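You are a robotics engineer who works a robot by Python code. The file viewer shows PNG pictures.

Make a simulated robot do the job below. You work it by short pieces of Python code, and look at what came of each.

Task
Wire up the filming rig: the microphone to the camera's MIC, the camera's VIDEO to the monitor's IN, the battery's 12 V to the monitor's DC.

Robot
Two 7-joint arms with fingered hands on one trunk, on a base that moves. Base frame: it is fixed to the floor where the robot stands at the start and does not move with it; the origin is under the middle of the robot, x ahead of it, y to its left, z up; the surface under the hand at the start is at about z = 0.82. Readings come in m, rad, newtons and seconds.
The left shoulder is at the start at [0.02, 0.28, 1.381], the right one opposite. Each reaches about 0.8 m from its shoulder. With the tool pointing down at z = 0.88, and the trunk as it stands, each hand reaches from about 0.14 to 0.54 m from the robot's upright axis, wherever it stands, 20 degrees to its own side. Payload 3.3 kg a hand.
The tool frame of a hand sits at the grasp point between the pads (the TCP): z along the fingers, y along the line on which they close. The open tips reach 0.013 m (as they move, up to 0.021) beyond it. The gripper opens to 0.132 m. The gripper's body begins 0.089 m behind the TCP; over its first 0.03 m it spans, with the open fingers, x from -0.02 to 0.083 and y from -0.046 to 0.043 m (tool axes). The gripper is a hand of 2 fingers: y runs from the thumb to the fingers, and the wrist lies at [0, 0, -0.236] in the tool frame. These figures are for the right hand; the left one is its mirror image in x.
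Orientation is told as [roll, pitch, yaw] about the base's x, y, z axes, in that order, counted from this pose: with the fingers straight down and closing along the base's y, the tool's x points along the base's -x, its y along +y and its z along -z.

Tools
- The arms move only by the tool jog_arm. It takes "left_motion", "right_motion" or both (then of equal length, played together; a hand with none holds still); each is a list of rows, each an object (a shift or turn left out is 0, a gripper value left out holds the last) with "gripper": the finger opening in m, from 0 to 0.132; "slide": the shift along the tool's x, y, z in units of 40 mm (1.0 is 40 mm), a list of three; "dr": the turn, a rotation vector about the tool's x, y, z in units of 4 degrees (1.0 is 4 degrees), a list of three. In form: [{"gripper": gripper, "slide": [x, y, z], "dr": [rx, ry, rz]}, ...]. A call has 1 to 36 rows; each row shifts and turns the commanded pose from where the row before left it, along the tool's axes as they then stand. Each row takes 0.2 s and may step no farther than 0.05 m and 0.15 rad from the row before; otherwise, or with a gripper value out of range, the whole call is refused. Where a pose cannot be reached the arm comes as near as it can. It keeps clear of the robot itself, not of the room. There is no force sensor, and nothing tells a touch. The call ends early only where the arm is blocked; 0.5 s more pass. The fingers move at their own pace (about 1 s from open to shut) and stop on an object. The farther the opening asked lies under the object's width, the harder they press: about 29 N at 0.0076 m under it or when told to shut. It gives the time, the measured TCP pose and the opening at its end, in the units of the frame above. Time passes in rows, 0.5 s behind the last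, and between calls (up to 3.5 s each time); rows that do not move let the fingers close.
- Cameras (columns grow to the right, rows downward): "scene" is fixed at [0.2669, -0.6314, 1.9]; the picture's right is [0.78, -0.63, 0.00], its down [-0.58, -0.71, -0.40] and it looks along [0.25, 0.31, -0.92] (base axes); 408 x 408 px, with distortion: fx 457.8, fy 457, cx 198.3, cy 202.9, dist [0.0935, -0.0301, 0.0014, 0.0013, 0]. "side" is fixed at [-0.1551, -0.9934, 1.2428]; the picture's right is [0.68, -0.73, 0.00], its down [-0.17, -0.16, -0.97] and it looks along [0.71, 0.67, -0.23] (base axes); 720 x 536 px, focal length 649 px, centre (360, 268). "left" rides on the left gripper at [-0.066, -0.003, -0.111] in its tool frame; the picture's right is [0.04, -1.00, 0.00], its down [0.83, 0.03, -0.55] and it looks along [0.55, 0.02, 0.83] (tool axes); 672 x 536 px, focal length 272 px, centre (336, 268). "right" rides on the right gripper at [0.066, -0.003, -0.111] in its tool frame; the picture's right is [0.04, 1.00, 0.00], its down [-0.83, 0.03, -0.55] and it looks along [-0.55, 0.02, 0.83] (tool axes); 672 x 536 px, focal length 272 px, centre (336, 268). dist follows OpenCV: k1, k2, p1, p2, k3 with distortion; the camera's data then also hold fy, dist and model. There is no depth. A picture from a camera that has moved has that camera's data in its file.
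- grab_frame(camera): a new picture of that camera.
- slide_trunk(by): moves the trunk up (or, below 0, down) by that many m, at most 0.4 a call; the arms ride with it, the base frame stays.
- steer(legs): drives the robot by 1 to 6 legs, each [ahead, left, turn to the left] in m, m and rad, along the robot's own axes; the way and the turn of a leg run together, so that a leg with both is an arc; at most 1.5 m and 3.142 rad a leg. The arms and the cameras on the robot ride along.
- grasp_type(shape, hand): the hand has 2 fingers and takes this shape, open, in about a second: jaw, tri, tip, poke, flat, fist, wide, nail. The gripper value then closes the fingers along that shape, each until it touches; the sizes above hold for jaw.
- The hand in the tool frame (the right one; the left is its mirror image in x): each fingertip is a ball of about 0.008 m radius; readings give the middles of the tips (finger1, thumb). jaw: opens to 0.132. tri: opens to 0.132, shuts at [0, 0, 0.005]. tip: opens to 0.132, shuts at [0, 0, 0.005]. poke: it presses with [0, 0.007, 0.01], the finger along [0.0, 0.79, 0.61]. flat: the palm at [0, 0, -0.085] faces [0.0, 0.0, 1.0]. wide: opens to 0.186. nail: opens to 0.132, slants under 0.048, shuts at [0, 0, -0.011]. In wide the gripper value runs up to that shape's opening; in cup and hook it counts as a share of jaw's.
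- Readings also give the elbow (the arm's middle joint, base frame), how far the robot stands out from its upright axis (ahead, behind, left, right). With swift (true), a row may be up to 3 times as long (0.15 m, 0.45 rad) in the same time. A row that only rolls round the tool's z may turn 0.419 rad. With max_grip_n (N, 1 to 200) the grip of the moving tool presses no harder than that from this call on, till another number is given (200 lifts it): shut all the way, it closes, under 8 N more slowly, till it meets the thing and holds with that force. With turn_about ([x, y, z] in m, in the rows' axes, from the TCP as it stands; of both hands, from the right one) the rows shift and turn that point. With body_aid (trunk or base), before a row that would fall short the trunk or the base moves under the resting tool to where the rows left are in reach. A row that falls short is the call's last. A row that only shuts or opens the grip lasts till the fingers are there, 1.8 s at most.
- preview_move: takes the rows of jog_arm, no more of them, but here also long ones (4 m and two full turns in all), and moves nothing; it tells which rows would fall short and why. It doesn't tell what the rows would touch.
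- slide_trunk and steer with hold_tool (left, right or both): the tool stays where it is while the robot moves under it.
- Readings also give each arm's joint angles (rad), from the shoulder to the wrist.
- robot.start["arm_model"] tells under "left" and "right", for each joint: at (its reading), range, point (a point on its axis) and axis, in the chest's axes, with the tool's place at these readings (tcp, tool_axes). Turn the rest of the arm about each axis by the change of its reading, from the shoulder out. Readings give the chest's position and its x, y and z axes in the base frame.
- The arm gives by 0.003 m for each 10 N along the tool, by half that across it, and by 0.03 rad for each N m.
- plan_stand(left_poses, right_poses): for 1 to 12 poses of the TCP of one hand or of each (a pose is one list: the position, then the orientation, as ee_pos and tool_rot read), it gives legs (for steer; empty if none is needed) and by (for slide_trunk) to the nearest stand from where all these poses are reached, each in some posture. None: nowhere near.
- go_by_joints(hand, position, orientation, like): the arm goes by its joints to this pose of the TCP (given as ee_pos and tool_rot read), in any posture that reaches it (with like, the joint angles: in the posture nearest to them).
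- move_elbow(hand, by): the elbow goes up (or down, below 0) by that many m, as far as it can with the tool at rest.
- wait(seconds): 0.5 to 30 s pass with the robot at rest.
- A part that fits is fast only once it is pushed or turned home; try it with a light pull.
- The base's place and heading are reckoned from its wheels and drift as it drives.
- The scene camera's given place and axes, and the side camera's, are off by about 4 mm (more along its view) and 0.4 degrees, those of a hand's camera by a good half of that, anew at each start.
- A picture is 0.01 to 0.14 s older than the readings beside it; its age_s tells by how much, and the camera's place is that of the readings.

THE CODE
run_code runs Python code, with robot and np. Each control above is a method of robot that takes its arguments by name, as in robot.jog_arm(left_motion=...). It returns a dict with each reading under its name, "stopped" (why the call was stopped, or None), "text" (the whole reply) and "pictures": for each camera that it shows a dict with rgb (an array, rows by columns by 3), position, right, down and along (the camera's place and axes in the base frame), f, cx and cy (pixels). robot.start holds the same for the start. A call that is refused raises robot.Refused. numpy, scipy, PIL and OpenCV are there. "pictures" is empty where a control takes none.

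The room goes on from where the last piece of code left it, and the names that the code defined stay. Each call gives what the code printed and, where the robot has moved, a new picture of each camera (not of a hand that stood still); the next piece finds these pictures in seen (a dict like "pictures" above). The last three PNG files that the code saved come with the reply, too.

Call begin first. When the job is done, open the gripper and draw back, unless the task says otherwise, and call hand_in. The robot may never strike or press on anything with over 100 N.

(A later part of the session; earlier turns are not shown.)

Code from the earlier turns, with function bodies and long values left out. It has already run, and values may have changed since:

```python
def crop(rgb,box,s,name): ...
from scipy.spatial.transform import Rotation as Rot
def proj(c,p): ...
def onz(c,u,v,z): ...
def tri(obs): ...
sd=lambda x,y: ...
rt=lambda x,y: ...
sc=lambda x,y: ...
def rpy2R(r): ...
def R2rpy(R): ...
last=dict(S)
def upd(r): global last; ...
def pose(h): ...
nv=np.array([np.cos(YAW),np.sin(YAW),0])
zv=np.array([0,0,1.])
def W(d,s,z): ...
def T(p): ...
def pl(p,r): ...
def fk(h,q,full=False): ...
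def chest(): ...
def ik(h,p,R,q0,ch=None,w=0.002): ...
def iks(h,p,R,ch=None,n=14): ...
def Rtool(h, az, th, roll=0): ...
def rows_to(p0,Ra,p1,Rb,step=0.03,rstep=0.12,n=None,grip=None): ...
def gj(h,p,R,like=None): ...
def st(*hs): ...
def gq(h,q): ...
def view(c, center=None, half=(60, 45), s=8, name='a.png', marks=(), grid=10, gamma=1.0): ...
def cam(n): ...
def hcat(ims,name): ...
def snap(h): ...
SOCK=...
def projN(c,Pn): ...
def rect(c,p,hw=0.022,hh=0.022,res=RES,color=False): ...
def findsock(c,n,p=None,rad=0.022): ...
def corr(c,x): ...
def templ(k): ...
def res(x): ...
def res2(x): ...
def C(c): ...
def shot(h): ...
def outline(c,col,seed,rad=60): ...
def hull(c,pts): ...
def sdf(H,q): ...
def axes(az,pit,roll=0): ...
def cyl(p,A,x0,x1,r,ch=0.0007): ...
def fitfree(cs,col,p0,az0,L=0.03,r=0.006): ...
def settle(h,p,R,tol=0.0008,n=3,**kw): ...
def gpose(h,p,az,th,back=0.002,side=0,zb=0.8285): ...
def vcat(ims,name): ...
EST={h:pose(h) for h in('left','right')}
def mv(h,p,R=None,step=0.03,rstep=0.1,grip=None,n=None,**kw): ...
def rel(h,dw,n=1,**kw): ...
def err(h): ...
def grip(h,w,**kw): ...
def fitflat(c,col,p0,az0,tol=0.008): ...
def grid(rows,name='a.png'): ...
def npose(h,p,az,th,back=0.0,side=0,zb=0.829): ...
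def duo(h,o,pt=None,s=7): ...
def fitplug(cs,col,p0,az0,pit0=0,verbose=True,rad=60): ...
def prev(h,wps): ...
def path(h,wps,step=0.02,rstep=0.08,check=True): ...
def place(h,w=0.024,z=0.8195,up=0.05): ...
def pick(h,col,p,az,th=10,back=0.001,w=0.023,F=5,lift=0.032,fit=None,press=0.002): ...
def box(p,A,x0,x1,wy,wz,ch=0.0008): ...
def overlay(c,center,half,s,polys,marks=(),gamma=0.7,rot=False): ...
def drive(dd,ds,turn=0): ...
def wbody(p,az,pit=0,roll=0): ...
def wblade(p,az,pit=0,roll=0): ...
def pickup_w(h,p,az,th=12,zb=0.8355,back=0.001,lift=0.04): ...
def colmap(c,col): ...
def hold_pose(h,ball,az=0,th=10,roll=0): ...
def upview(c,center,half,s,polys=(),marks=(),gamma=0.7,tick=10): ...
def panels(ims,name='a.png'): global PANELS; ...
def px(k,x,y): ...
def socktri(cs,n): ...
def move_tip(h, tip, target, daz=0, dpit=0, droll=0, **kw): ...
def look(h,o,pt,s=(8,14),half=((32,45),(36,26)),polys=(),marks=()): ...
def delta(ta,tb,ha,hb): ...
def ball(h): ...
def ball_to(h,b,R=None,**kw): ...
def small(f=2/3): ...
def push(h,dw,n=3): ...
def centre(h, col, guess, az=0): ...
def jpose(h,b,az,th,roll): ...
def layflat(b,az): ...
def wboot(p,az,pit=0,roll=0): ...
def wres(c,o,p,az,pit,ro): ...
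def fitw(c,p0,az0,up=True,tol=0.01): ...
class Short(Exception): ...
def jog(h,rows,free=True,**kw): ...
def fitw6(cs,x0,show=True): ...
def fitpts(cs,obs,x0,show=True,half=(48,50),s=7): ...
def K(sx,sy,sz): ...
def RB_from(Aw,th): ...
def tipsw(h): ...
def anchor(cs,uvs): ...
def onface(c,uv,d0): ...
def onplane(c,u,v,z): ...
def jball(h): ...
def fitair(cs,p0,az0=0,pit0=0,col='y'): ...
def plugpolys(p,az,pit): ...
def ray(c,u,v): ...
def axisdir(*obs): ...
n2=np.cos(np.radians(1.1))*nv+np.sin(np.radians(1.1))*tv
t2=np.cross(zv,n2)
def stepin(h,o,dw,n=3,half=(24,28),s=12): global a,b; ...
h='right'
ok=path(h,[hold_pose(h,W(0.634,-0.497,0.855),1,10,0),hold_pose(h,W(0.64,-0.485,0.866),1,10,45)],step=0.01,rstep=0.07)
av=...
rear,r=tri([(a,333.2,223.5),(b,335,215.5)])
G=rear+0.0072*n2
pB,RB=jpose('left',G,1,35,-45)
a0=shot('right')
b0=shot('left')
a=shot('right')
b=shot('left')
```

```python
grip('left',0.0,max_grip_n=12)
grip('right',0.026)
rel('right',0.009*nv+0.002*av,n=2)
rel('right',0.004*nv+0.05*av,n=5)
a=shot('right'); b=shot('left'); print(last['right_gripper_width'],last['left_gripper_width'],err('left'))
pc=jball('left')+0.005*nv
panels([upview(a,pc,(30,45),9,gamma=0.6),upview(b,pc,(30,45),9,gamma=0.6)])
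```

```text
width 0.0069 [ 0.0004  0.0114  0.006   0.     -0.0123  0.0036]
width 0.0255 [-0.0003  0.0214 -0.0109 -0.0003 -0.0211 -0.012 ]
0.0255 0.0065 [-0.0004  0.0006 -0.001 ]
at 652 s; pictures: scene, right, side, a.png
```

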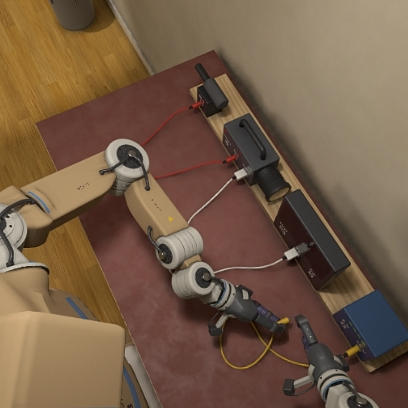

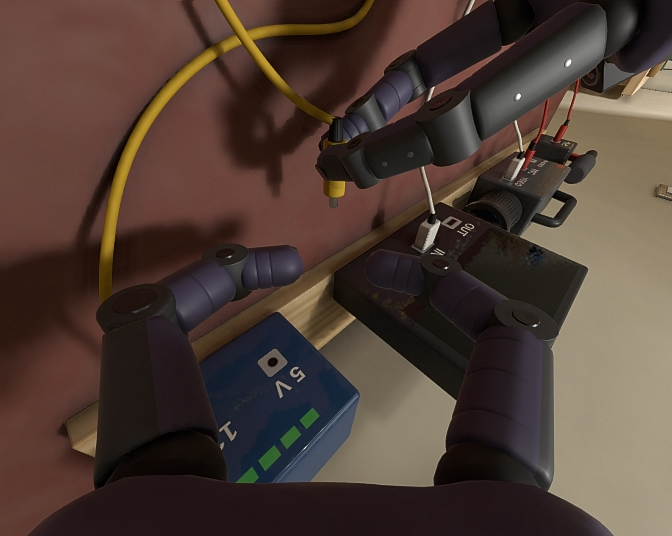

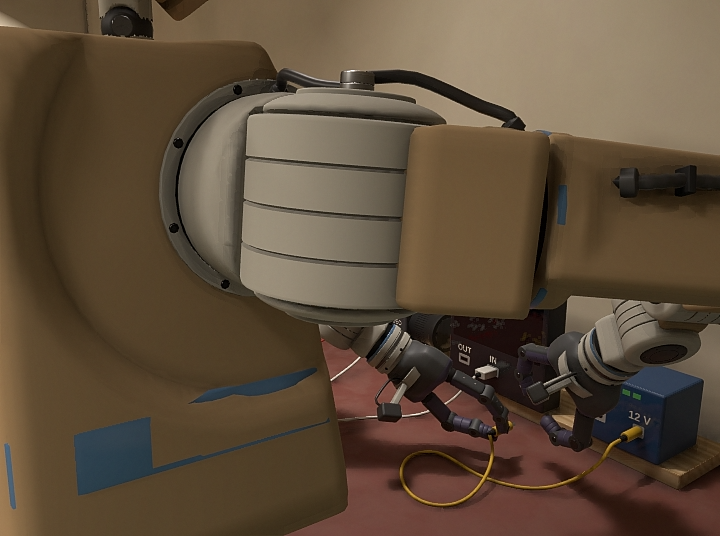

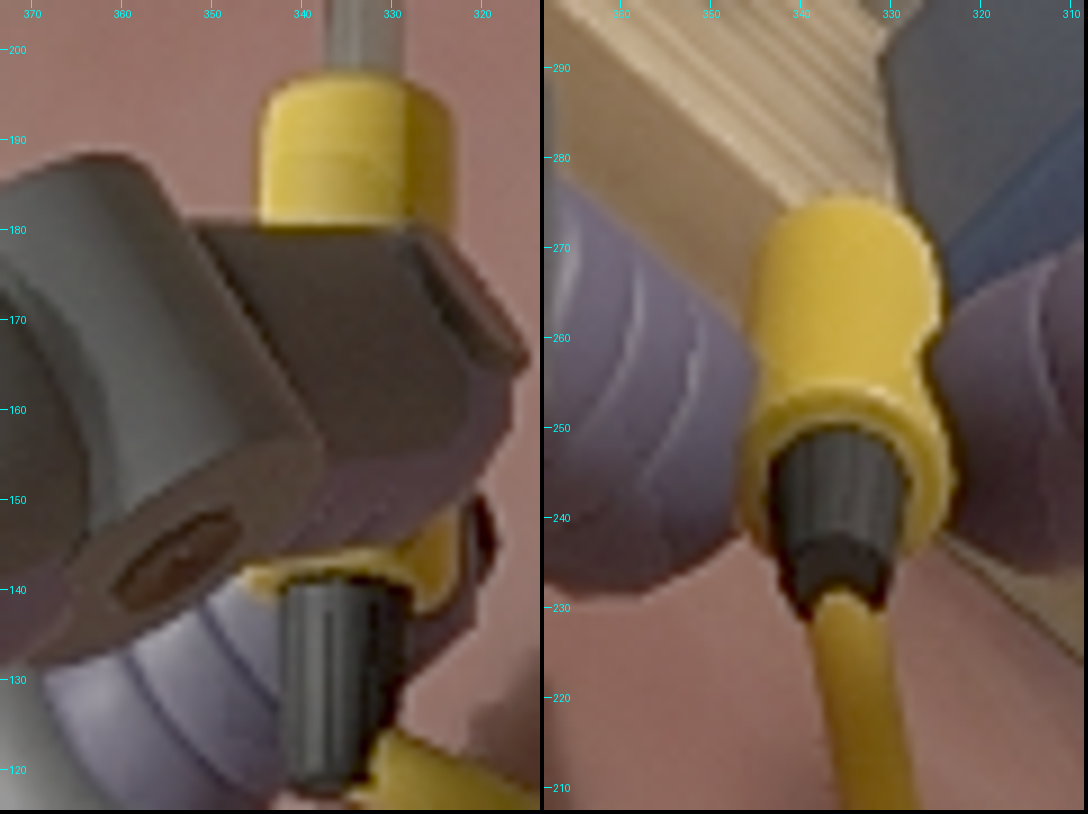

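```python
a1,b1=a,b
upd(robot.wait(seconds=2.0))
a=shot('right'); b=shot('left'); print(last['left_gripper_width'],last['left_fingertips'])
grid([[upview(k,pc,(25,42),6,gamma=0.6) for k in (a1,a,b1,b)]])
axisdir((a,(335.2,141),(333.1,203)),(b,(335.3,243.5),(335.1,265)))
print(T(pc))
for k in (a,b):
    f=findsock(k,'DC'); print(f and (f[0],f[1],T(f[2])))
```

```text
0.0065 [[0.0004, 0.0114, 0.006], [-0.0002, -0.0123, 0.0049]]
az -0.3 pit 1.8
[ 0.6298 -0.4817  0.8629]
(array([383.413 , 284.0588]), np.float32(0.22189948), array([ 0.743 , -0.4366,  0.8789]))
(array([382.7979, 365.6383]), np.float32(0.9704361), array([ 0.743 , -0.4204,  0.8771]))
at 654 s; pictures: scene, side, a.png
```

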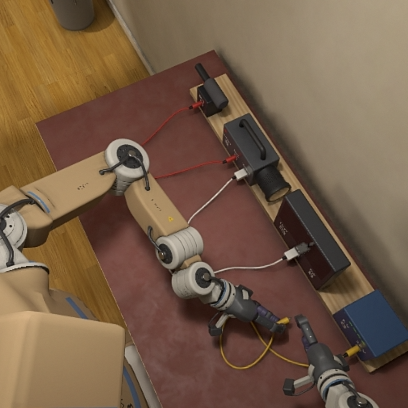

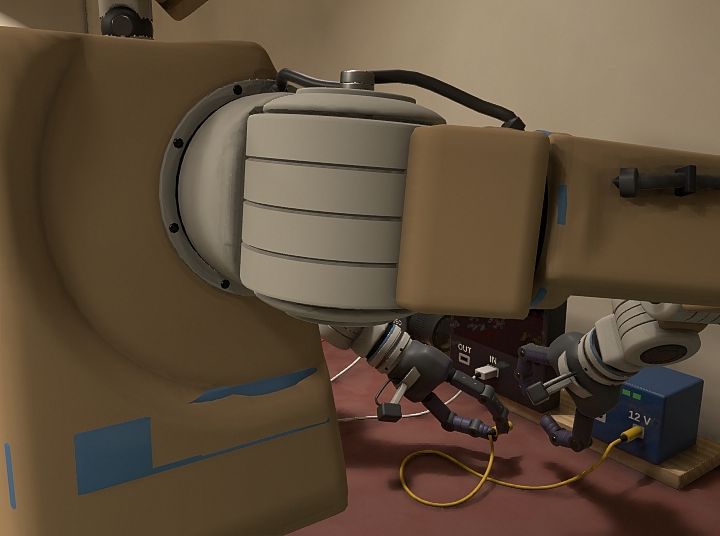

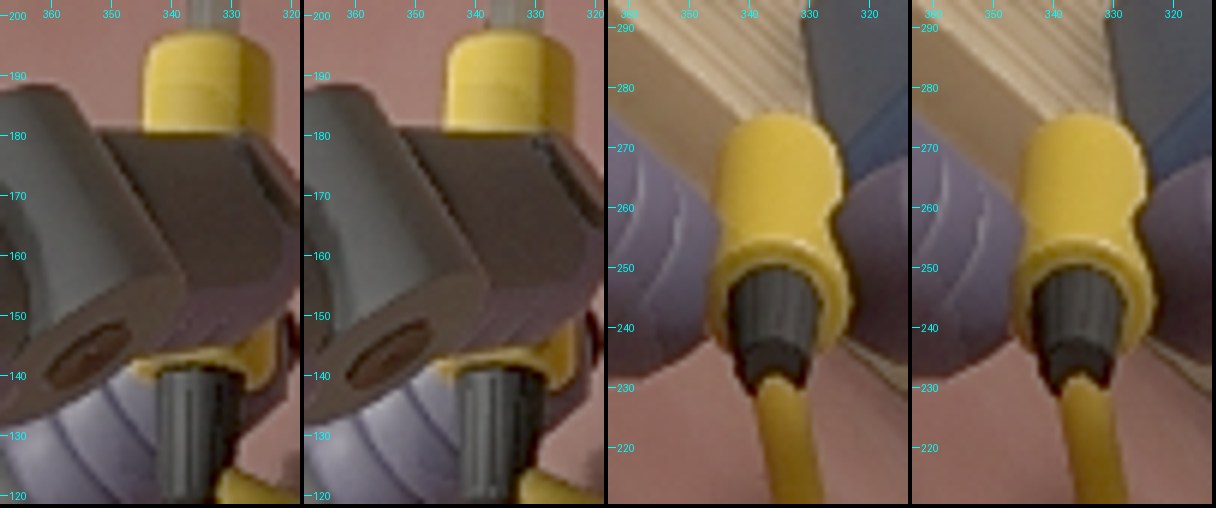

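```python
pL,RL=pose('left'); ax=axes(np.radians(-0.3),np.radians(1.8))[:,0]
dirL=RL.T@ax
tipL=RL.T@(jball('left')-0.0015*(RL[:,2]-(RL[:,2]@ax)*ax)+0.0315*ax-pL)
def aim(R,d):
    v=R@dirL; w=np.cross(v,d); return Rot.from_rotvec(w/np.linalg.norm(w)*np.arcsin(np.linalg.norm(w))).as_matrix()@R
RD=aim(Rtool('left',1,35,-8),n2)
SOCK['DC']=W(0.743,-0.422,0.8755); so=SOCK['DC'].copy()
mv('right',*hold_pose('right',W(0.67,-0.53,0.935),0,0,52),grip=0.05)
ok=path('left',[(W(0.68,-0.445,0.876)-RD@tipL,RD),(so-0.02*n2-RD@tipL,RD)],step=0.012,rstep=0.08)
mv('right',*hold_pose('right',W(0.70,-0.512,0.93),0,-3,55),step=0.015)
upd(robot.wait(seconds=0.6))
a=shot('right'); b=shot('left'); print(last['left_gripper_width'],err('left')); st()
so=socktri([a,b],'DC')
panels([upview(a,so-0.025*nv,(36,45),8,gamma=0.6),upview(b,so-0.025*nv,(36,45),8,gamma=0.6)])
```

```text
[ 0.6475 -0.4448  0.8793] 0.0064
[ 0.6902 -0.4223  0.8759] 0.0064
0.0064 [-0.0017 -0.001   0.0005]
left T [ 0.6879 -0.4236  0.8775] rpy [0.168 0.595 3.091] w 0.0064 q [ 1.511  0.038 -1.731  1.492 -1.19  -0.658  1.447] el [ 0.4997 -0.1986  1.1762]
right T [ 0.6989 -0.5022  0.9226] rpy [ 0.96   0.031 -0.162] w 0.0498 q [ 1.496  0.379 -1.829  1.045 -0.511  0.752  1.026] el [ 0.5071 -0.8246  1.1716]
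scores [0.93, 0.86]
socket [ 0.7426 -0.4225  0.8739] [array([2.4, 0.9]), array([-1. , -3.2])]
at 661 s; pictures: scene, right, left, side, a.png
```

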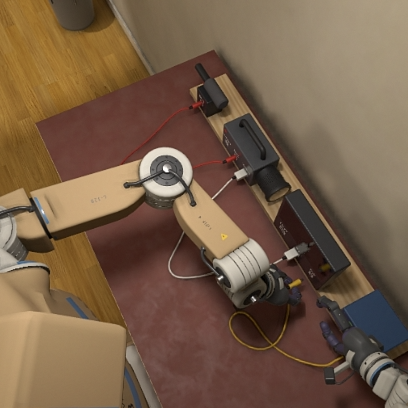

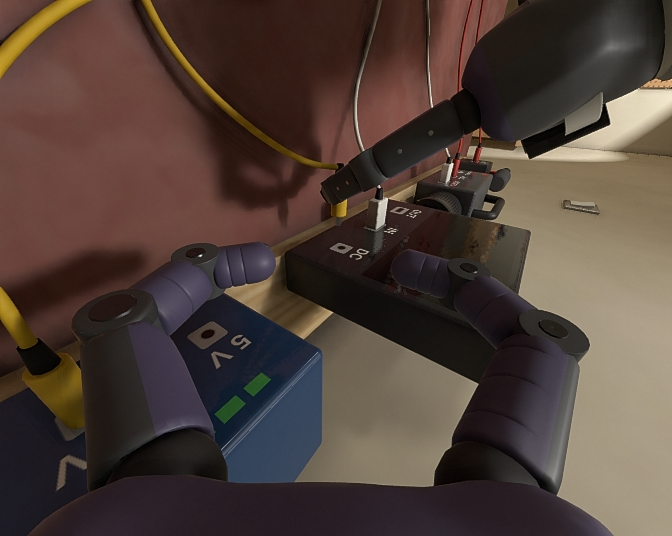

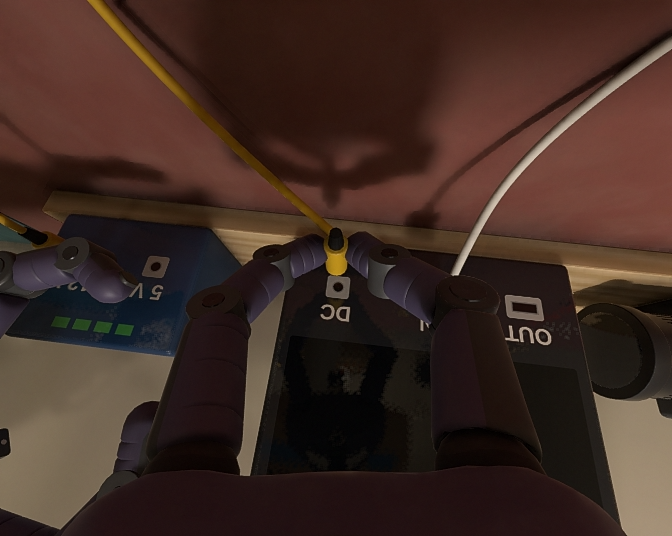

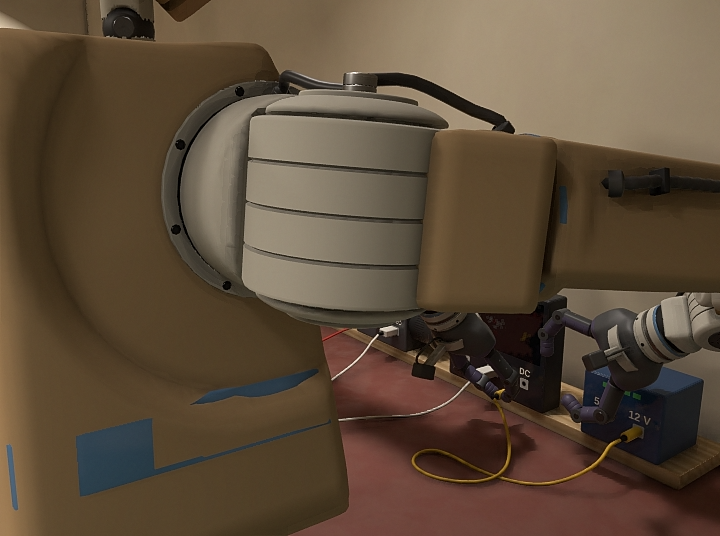

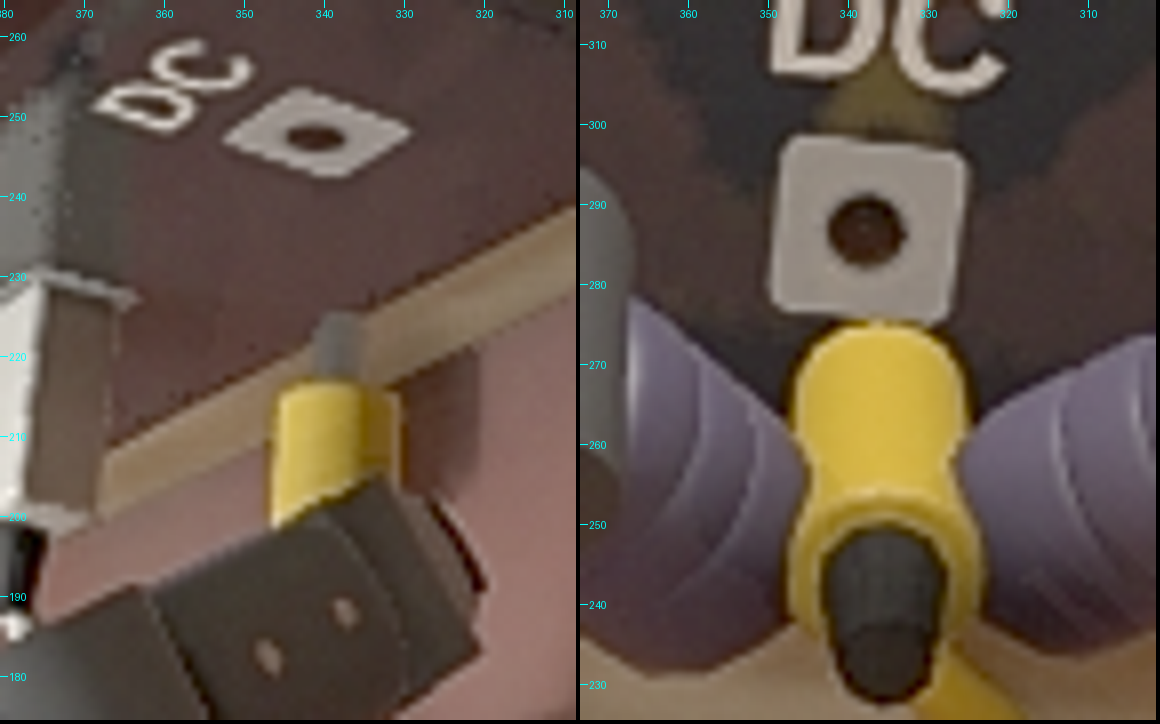

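```python
axisdir((a,px(0,335,510),px(0,338,325)),(b,px(1,885,572),px(1,878.5,404)))
dl,so=delta(px(0,336.5,400),px(1,878.5,404),px(0,316,137),px(1,867,231))
gap=dl@n2-0.0095; lat=dl-(dl@n2)*n2; print('gap',gap,'lat',T(lat))
e=pose('left')[0]-EST['left'][0]
push('left',e+lat+(gap-0.006)*n2,n=4)
upd(robot.wait(seconds=1.0))
a=shot('right'); b=shot('left'); print(last['left_gripper_width'],err('left'),T(jball('left')))
panels([upview(a,so-0.008*nv,(24,28),12,gamma=0.6),upview(b,so-0.008*nv,(24,28),12,gamma=0.6)])
```

```text
az 2.4 pit 0.5
tip [ 0.7139 -0.4243  0.8704] [array([1.9, 0.9]), array([-0.9, -2.7])] hole [ 0.7425 -0.4223  0.8737] [array([2.3, 0.9]), array([-0.9, -3. ])] delta [0.0286 0.002  0.0034]
gap 0.01916734564195873 lat [-0.      0.0014  0.0034]
ball [ 0.6931 -0.4218  0.889 ] err [-0.0015 -0.0008 -0.0011] rot [ 0.0004 -0.0023 -0.    ] None
0.0064 [-0.0017 -0.0008 -0.0011] [ 0.7016 -0.423   0.8765]
at 663 s; pictures: scene, left, side, a.png
```

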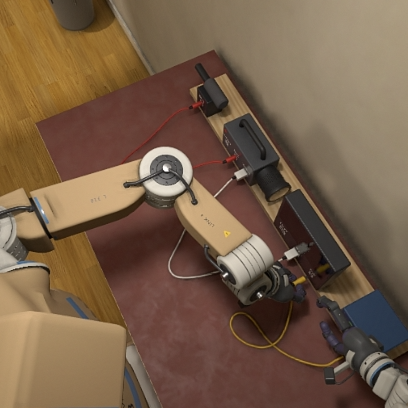

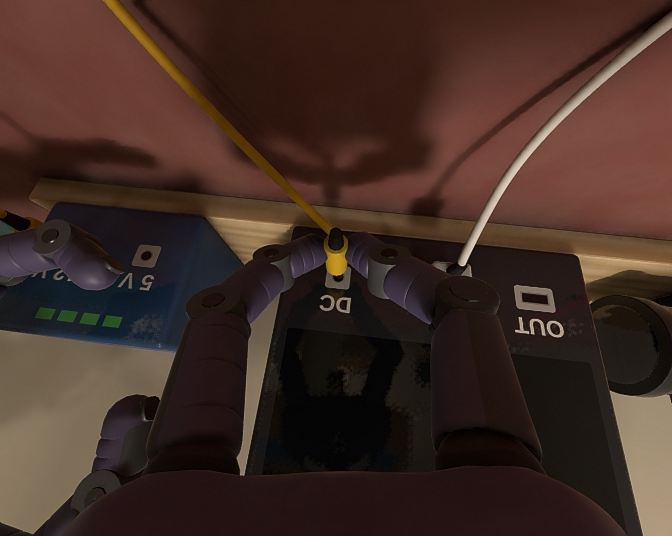

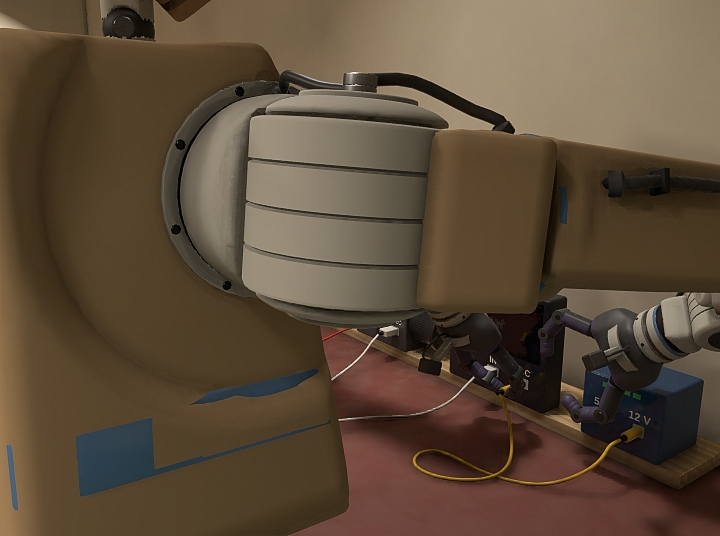

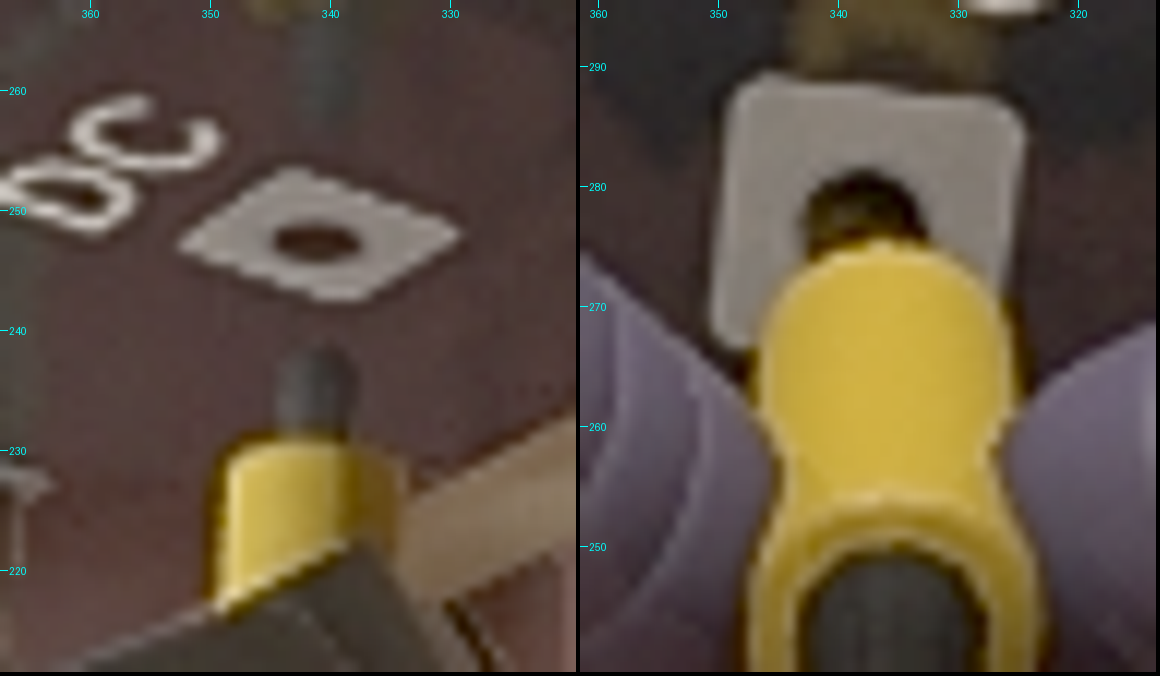

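```python
dl,so=delta(px(0,314,468),px(1,884,363),px(0,317,243),px(1,864,228))
gap=dl@n2-0.0095; lat=dl-(dl@n2)*n2; print('gap',gap,'lat',T(lat))
push('left',lat+(gap-0.0025)*n2,n=3)
upd(robot.wait(seconds=1.0))
a=shot('right'); b=shot('left'); print(last['left_gripper_width'],err('left'),T(jball('left')))
panels([upview(a,so-0.008*nv,(24,28),12,gamma=0.6),upview(b,so-0.008*nv,(24,28),12,gamma=0.6)])
```

```text
tip [ 0.725  -0.424   0.8738] [array([2., 1.]), array([-0.9, -3.1])] hole [ 0.7423 -0.4226  0.874 ] [array([2.3, 1. ]), array([-0.9, -3.2])] delta [0.0174 0.0015 0.0002]
gap 0.007881487786071098 lat [-0.      0.0011  0.0002]
ball [ 0.6989 -0.4214  0.8897] err [-0.001  -0.0016 -0.0006] rot [ 0.0004 -0.0023  0.002 ] None
0.0064 [-0.0012 -0.0017 -0.0005] [ 0.7075 -0.4226  0.8773]
at 665 s; pictures: scene, left, side, a.png
```

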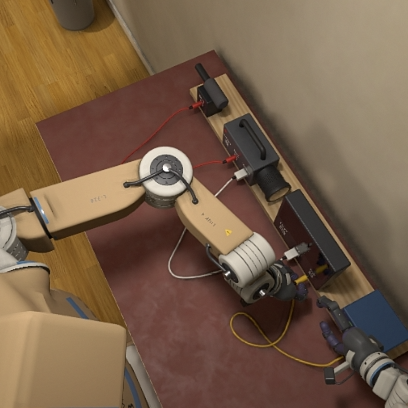

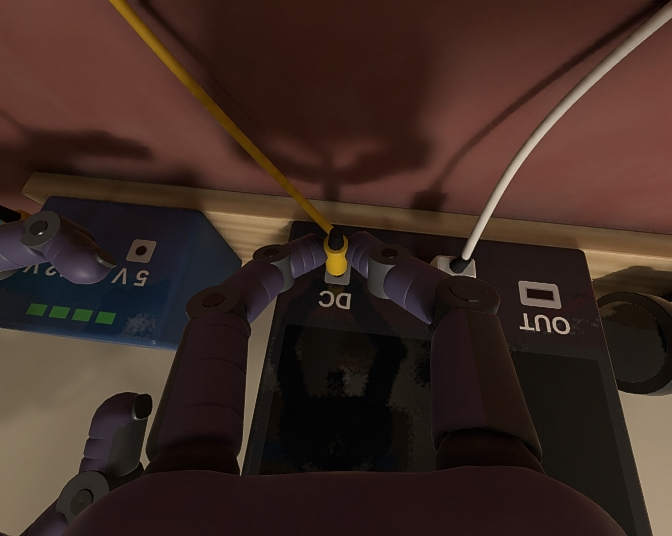

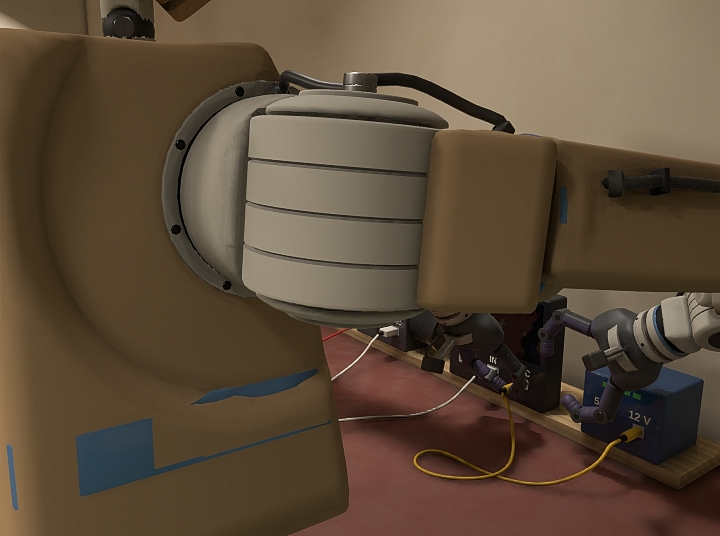

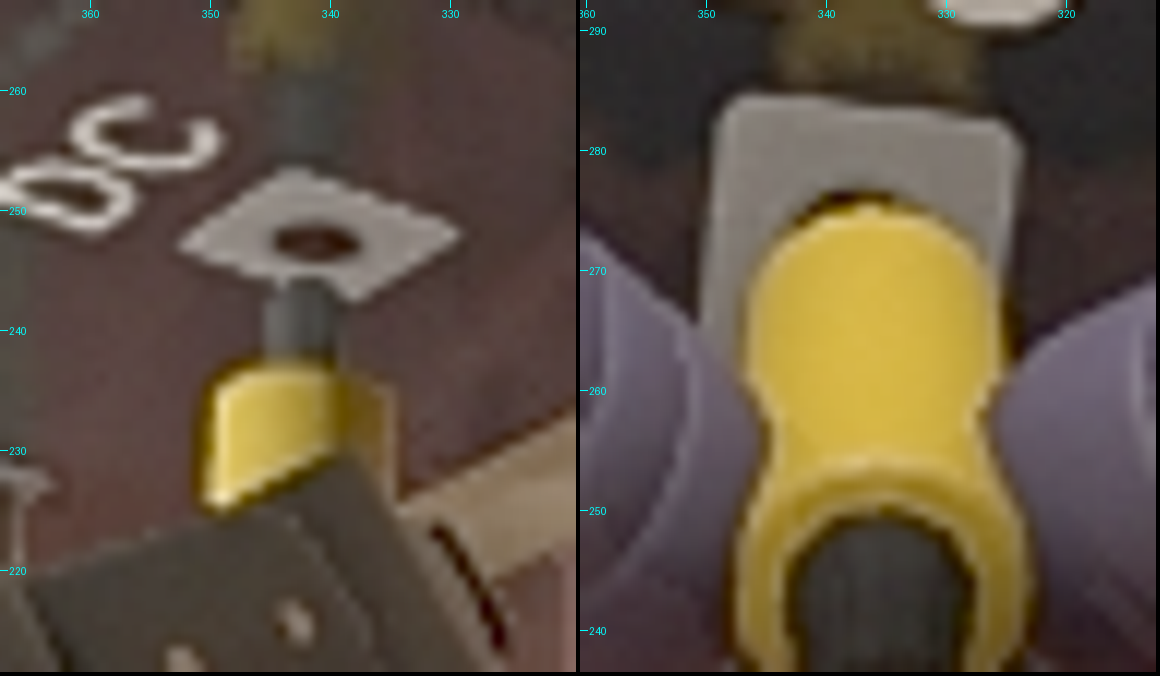

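```python
dl,so=delta(px(0,301,393),px(1,874,327),px(0,317,243),px(1,857,246))
gap=dl@n2-0.0095; lat=dl-(dl@n2)*n2; print('gap',gap,'lat',T(lat))
push('left',lat+0.001*n2,n=3)
upd(robot.wait(seconds=1.0))
a=shot('right'); b=shot('left'); print(last['left_gripper_width'],err('left'),T(jball('left')))
panels([upview(a,so-0.008*nv,(24,28),12,gamma=0.6),upview(b,so-0.008*nv,(24,28),12,gamma=0.6)])
```

```text
tip [ 0.7304 -0.4234  0.8745] [array([1.7, 0.8]), array([-0.7, -2.6])] hole [ 0.7425 -0.4224  0.8736] [array([2. , 0.9]), array([-0.8, -3. ])] delta [ 0.0121  0.001  -0.0009]
gap 0.0026261457713175965 lat [-0.      0.0008 -0.0009]
ball [ 0.6994 -0.4199  0.8888] err [-0.0015 -0.001  -0.0006] rot [-0.0012 -0.0026  0.0009] None
0.0064 [-0.0015 -0.0009 -0.0007] [ 0.7081 -0.4211  0.8762]
at 667 s; pictures: scene, side, a.png
```

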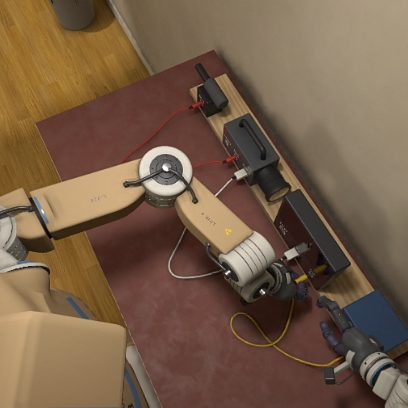

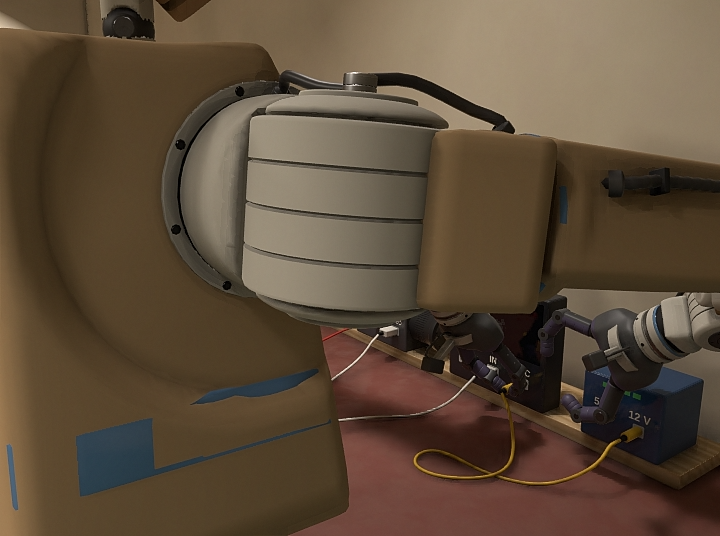

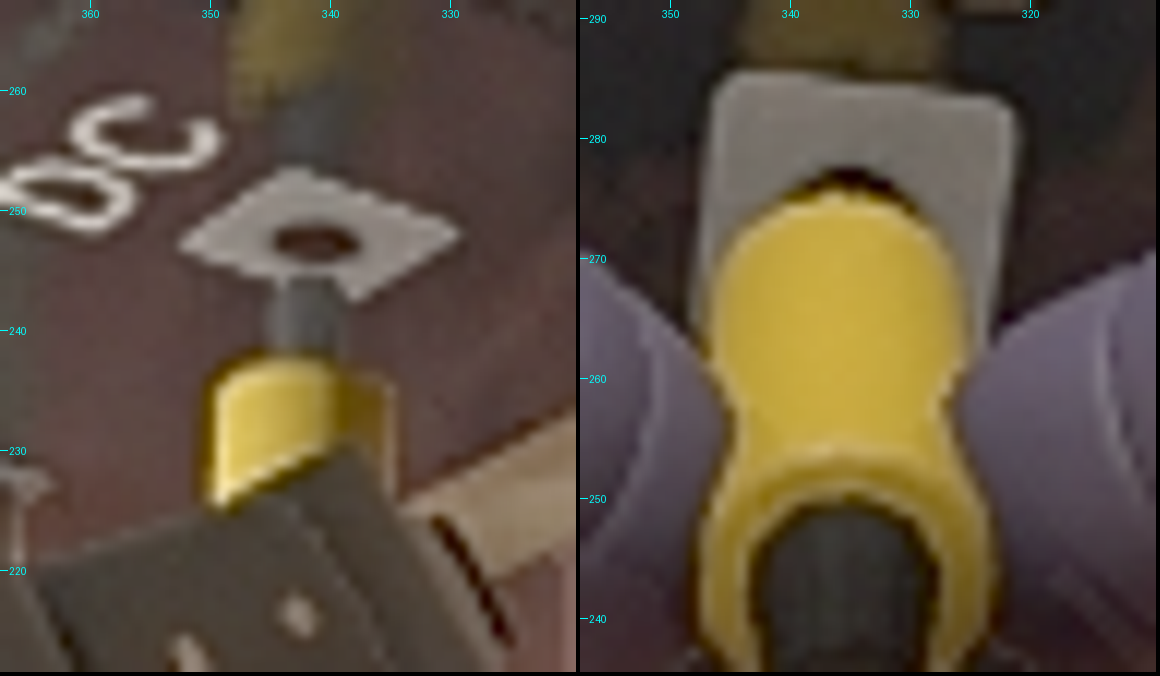

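```python
dl,so=delta(px(0,303.5,389),px(1,837.5,313),px(0,317,243),px(1,851,224))
gap=dl@n2-0.0095; lat=dl-(dl@n2)*n2; print('gap',gap,'lat',T(lat))
push('left',lat+0.0015*n2,n=3)
upd(robot.wait(seconds=0.7))
a=shot('right'); b=shot('left'); print(last['left_gripper_width'],err('left'),T(jball('left')))
panels([upview(a,so-0.008*nv,(24,28),12,gamma=0.6),upview(b,so-0.008*nv,(24,28),12,gamma=0.6)])
```

```text
tip [ 0.7318 -0.4215  0.8736] [array([2.2, 1.1]), array([-0.9, -3.4])] hole [ 0.7428 -0.422   0.8738] [array([2.5, 1.2]), array([-1. , -3.7])] delta [ 0.011  -0.0005  0.0002]
gap 0.001502216890127351 lat [ 0.     -0.0007  0.0002]
ball [ 0.7015 -0.4207  0.8885] err [-0.0009 -0.0011 -0.0011] rot [ 0.0004 -0.0023 -0.    ] None
0.0064 [-0.0009 -0.0011 -0.0011] [ 0.7103 -0.4219  0.876 ]
at 669 s; pictures: scene, side, a.png
```

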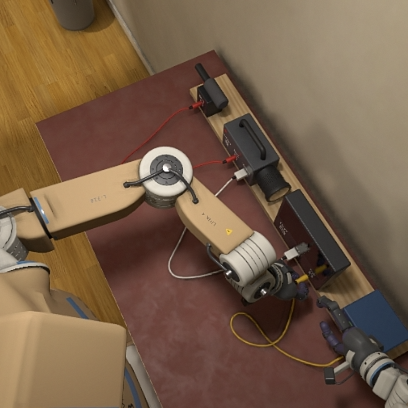

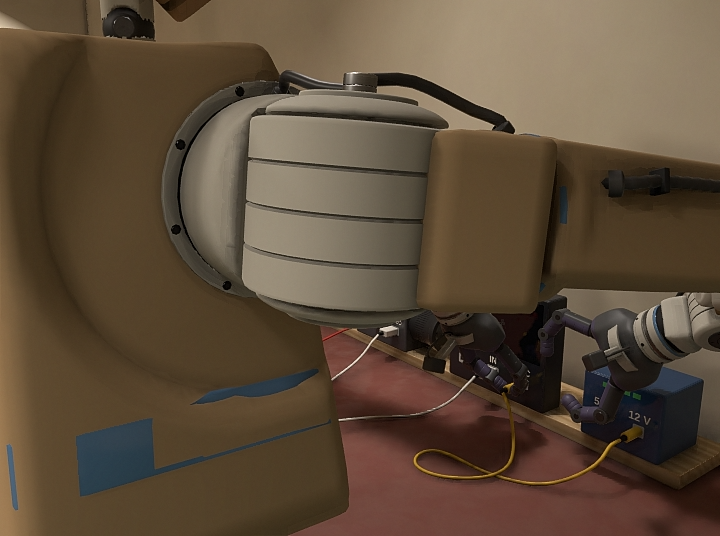

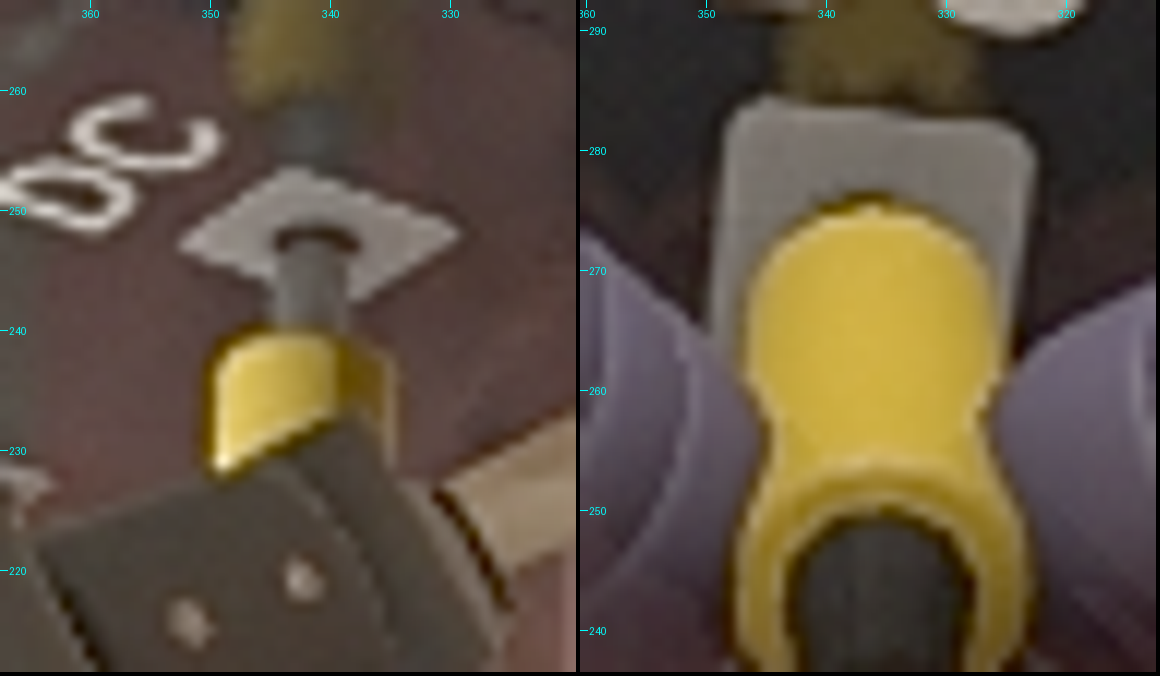

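```python
stepin('left','right',0.0028*n2-0.0003*zv)
```

```text
ball [ 0.7042 -0.421   0.8911] err [-0.001  -0.0014  0.0018] rot [ 0.0004 -0.0023 -0.    ] None
w 0.0064 err [-0.001  -0.0014  0.0018] ball [ 0.713  -0.4222  0.8786]
at 670 s; pictures: scene, side, a.png
```

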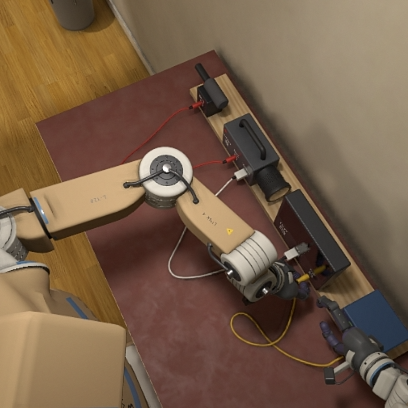

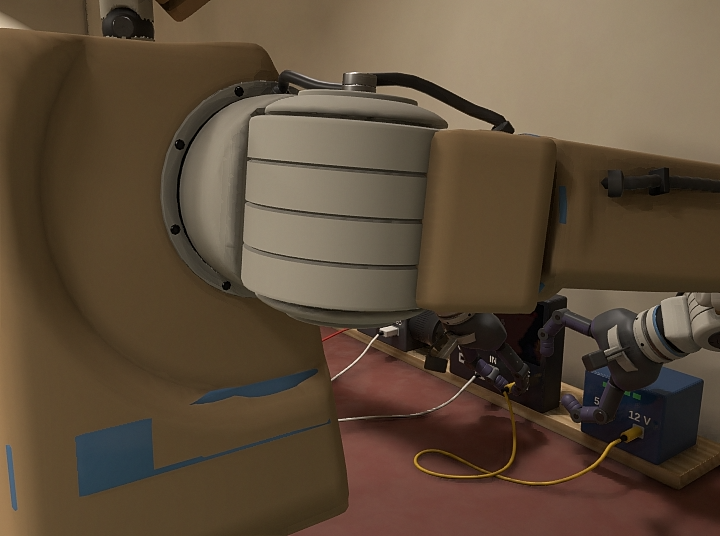

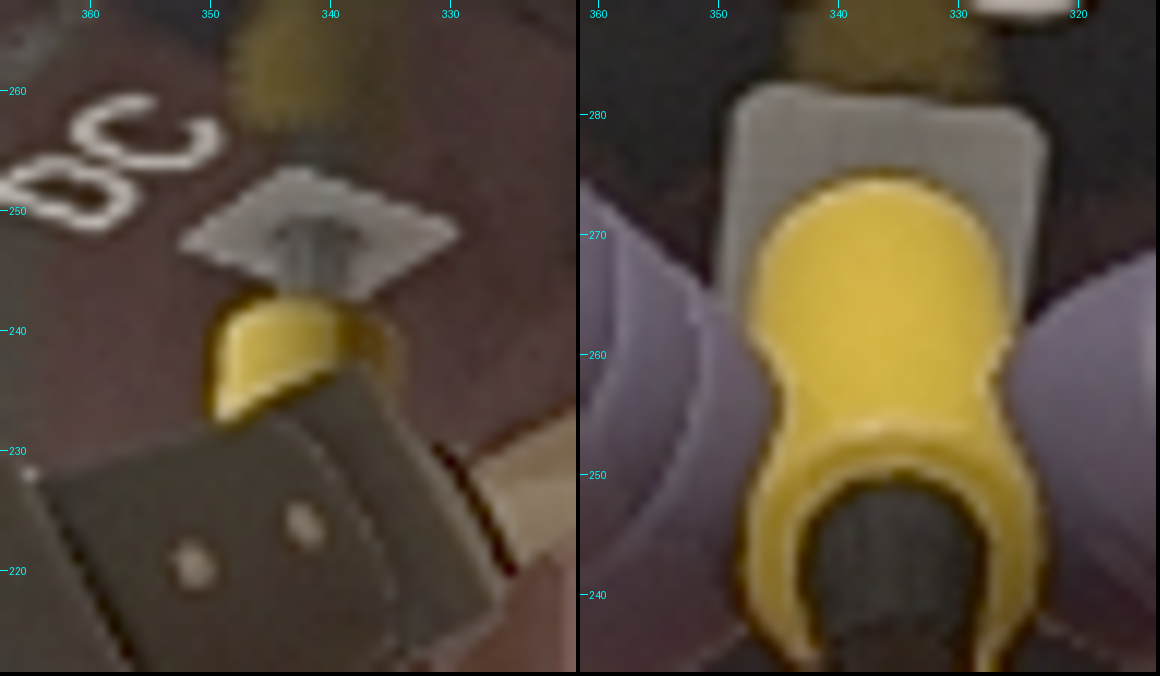

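```python
grip('left',0.0,max_grip_n=20)
stepin('left','right',0.004*n2-0.0004*zv)
```

```text
width 0.0065 [ 0.0004  0.0114  0.006   0.0003 -0.0108  0.0044]
ball [ 0.7063 -0.4205  0.8889] err [-0.0029 -0.001   0.    ] rot [0.0008 0.0008 0.0005] None
w 0.0067 err [-0.0029 -0.001   0.    ] ball [ 0.715  -0.4217  0.8764]
at 672 s; pictures: scene, side, a.png
```

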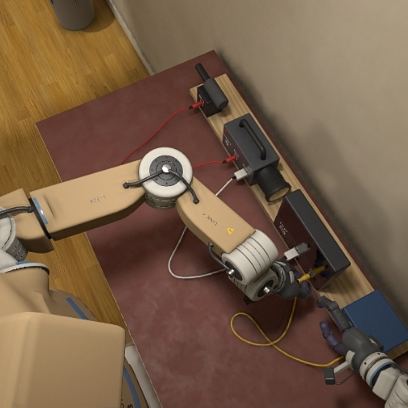

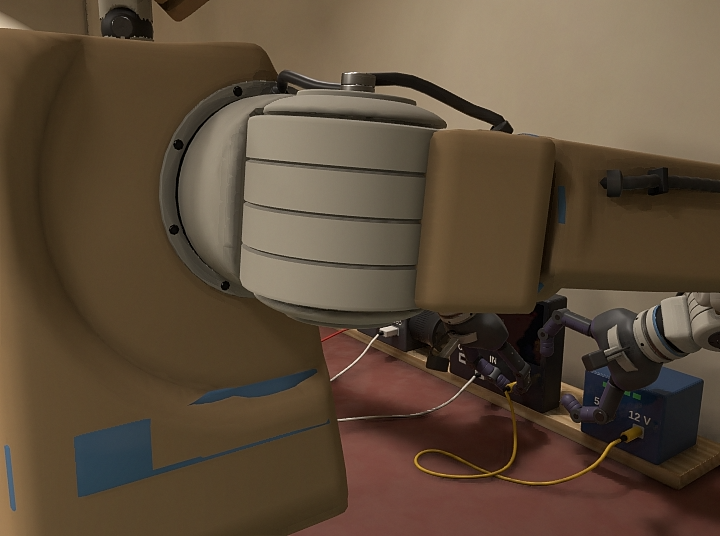

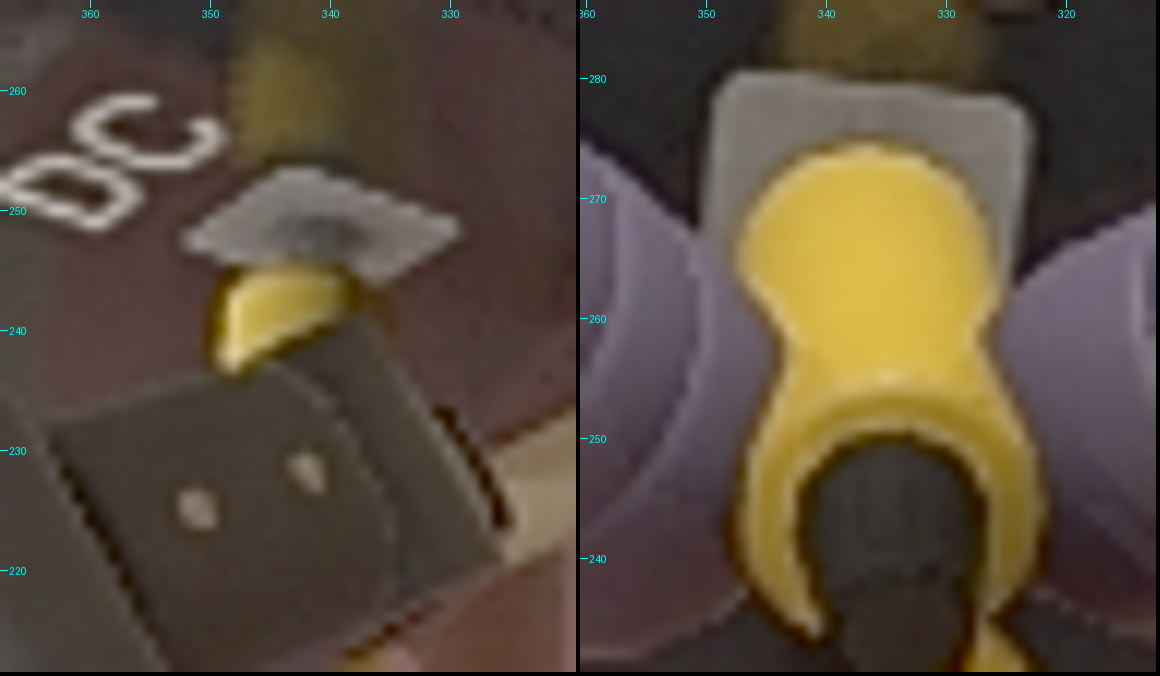

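```python
stepin('left','right',0.0035*n2-0.0008*zv+0.0003*t2)
```

```text
ball [ 0.708  -0.4213  0.8893] err [-0.0047 -0.0022  0.0011] rot [-0.0003  0.0026 -0.002 ] None
w 0.0071 err [-0.0047 -0.0022  0.0011] ball [ 0.7167 -0.4225  0.8767]
at 672 s; pictures: scene, side, a.png
```

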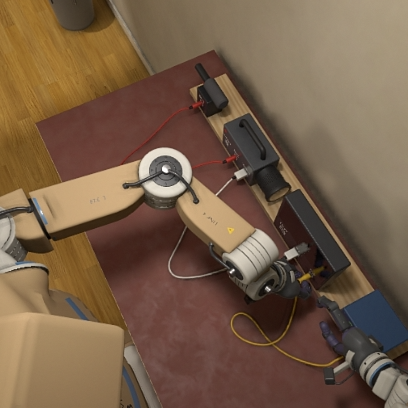

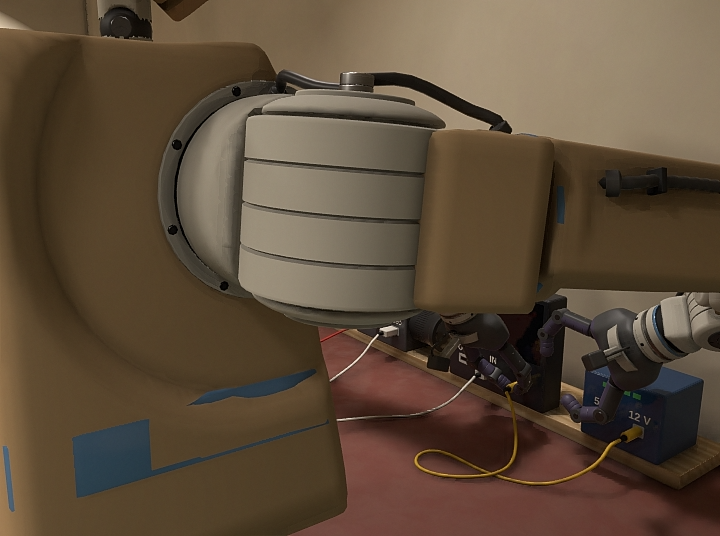

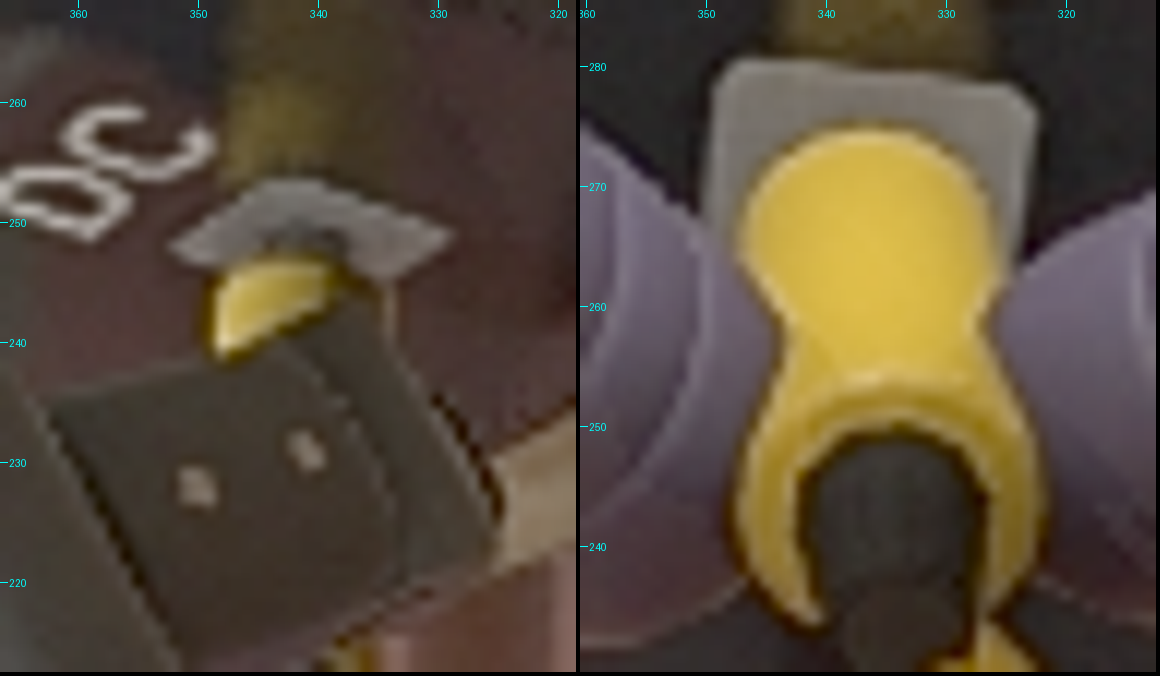

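```python
stepin('left','right',0.003*n2-0.0005*zv+0.0006*t2)
upd(robot.wait(seconds=0.7)); print(T(jball('left')),err('left'))
a=shot('right'); b=shot('left')
panels([upview(a,so-0.008*nv,(24,28),12,gamma=0.6),upview(b,so-0.008*nv,(24,28),12,gamma=0.6)])
```

```text
ball [ 0.7119 -0.4205  0.8879] err [-0.0038 -0.0021  0.0002] rot [-0.0003  0.0026 -0.002 ] None
w 0.0072 err [-0.0038 -0.0021  0.0002] ball [ 0.7206 -0.4217  0.8753]
[ 0.7207 -0.4217  0.8753] [-0.0037 -0.002   0.0002]
at 674 s; pictures: scene, left, side, a.png
```

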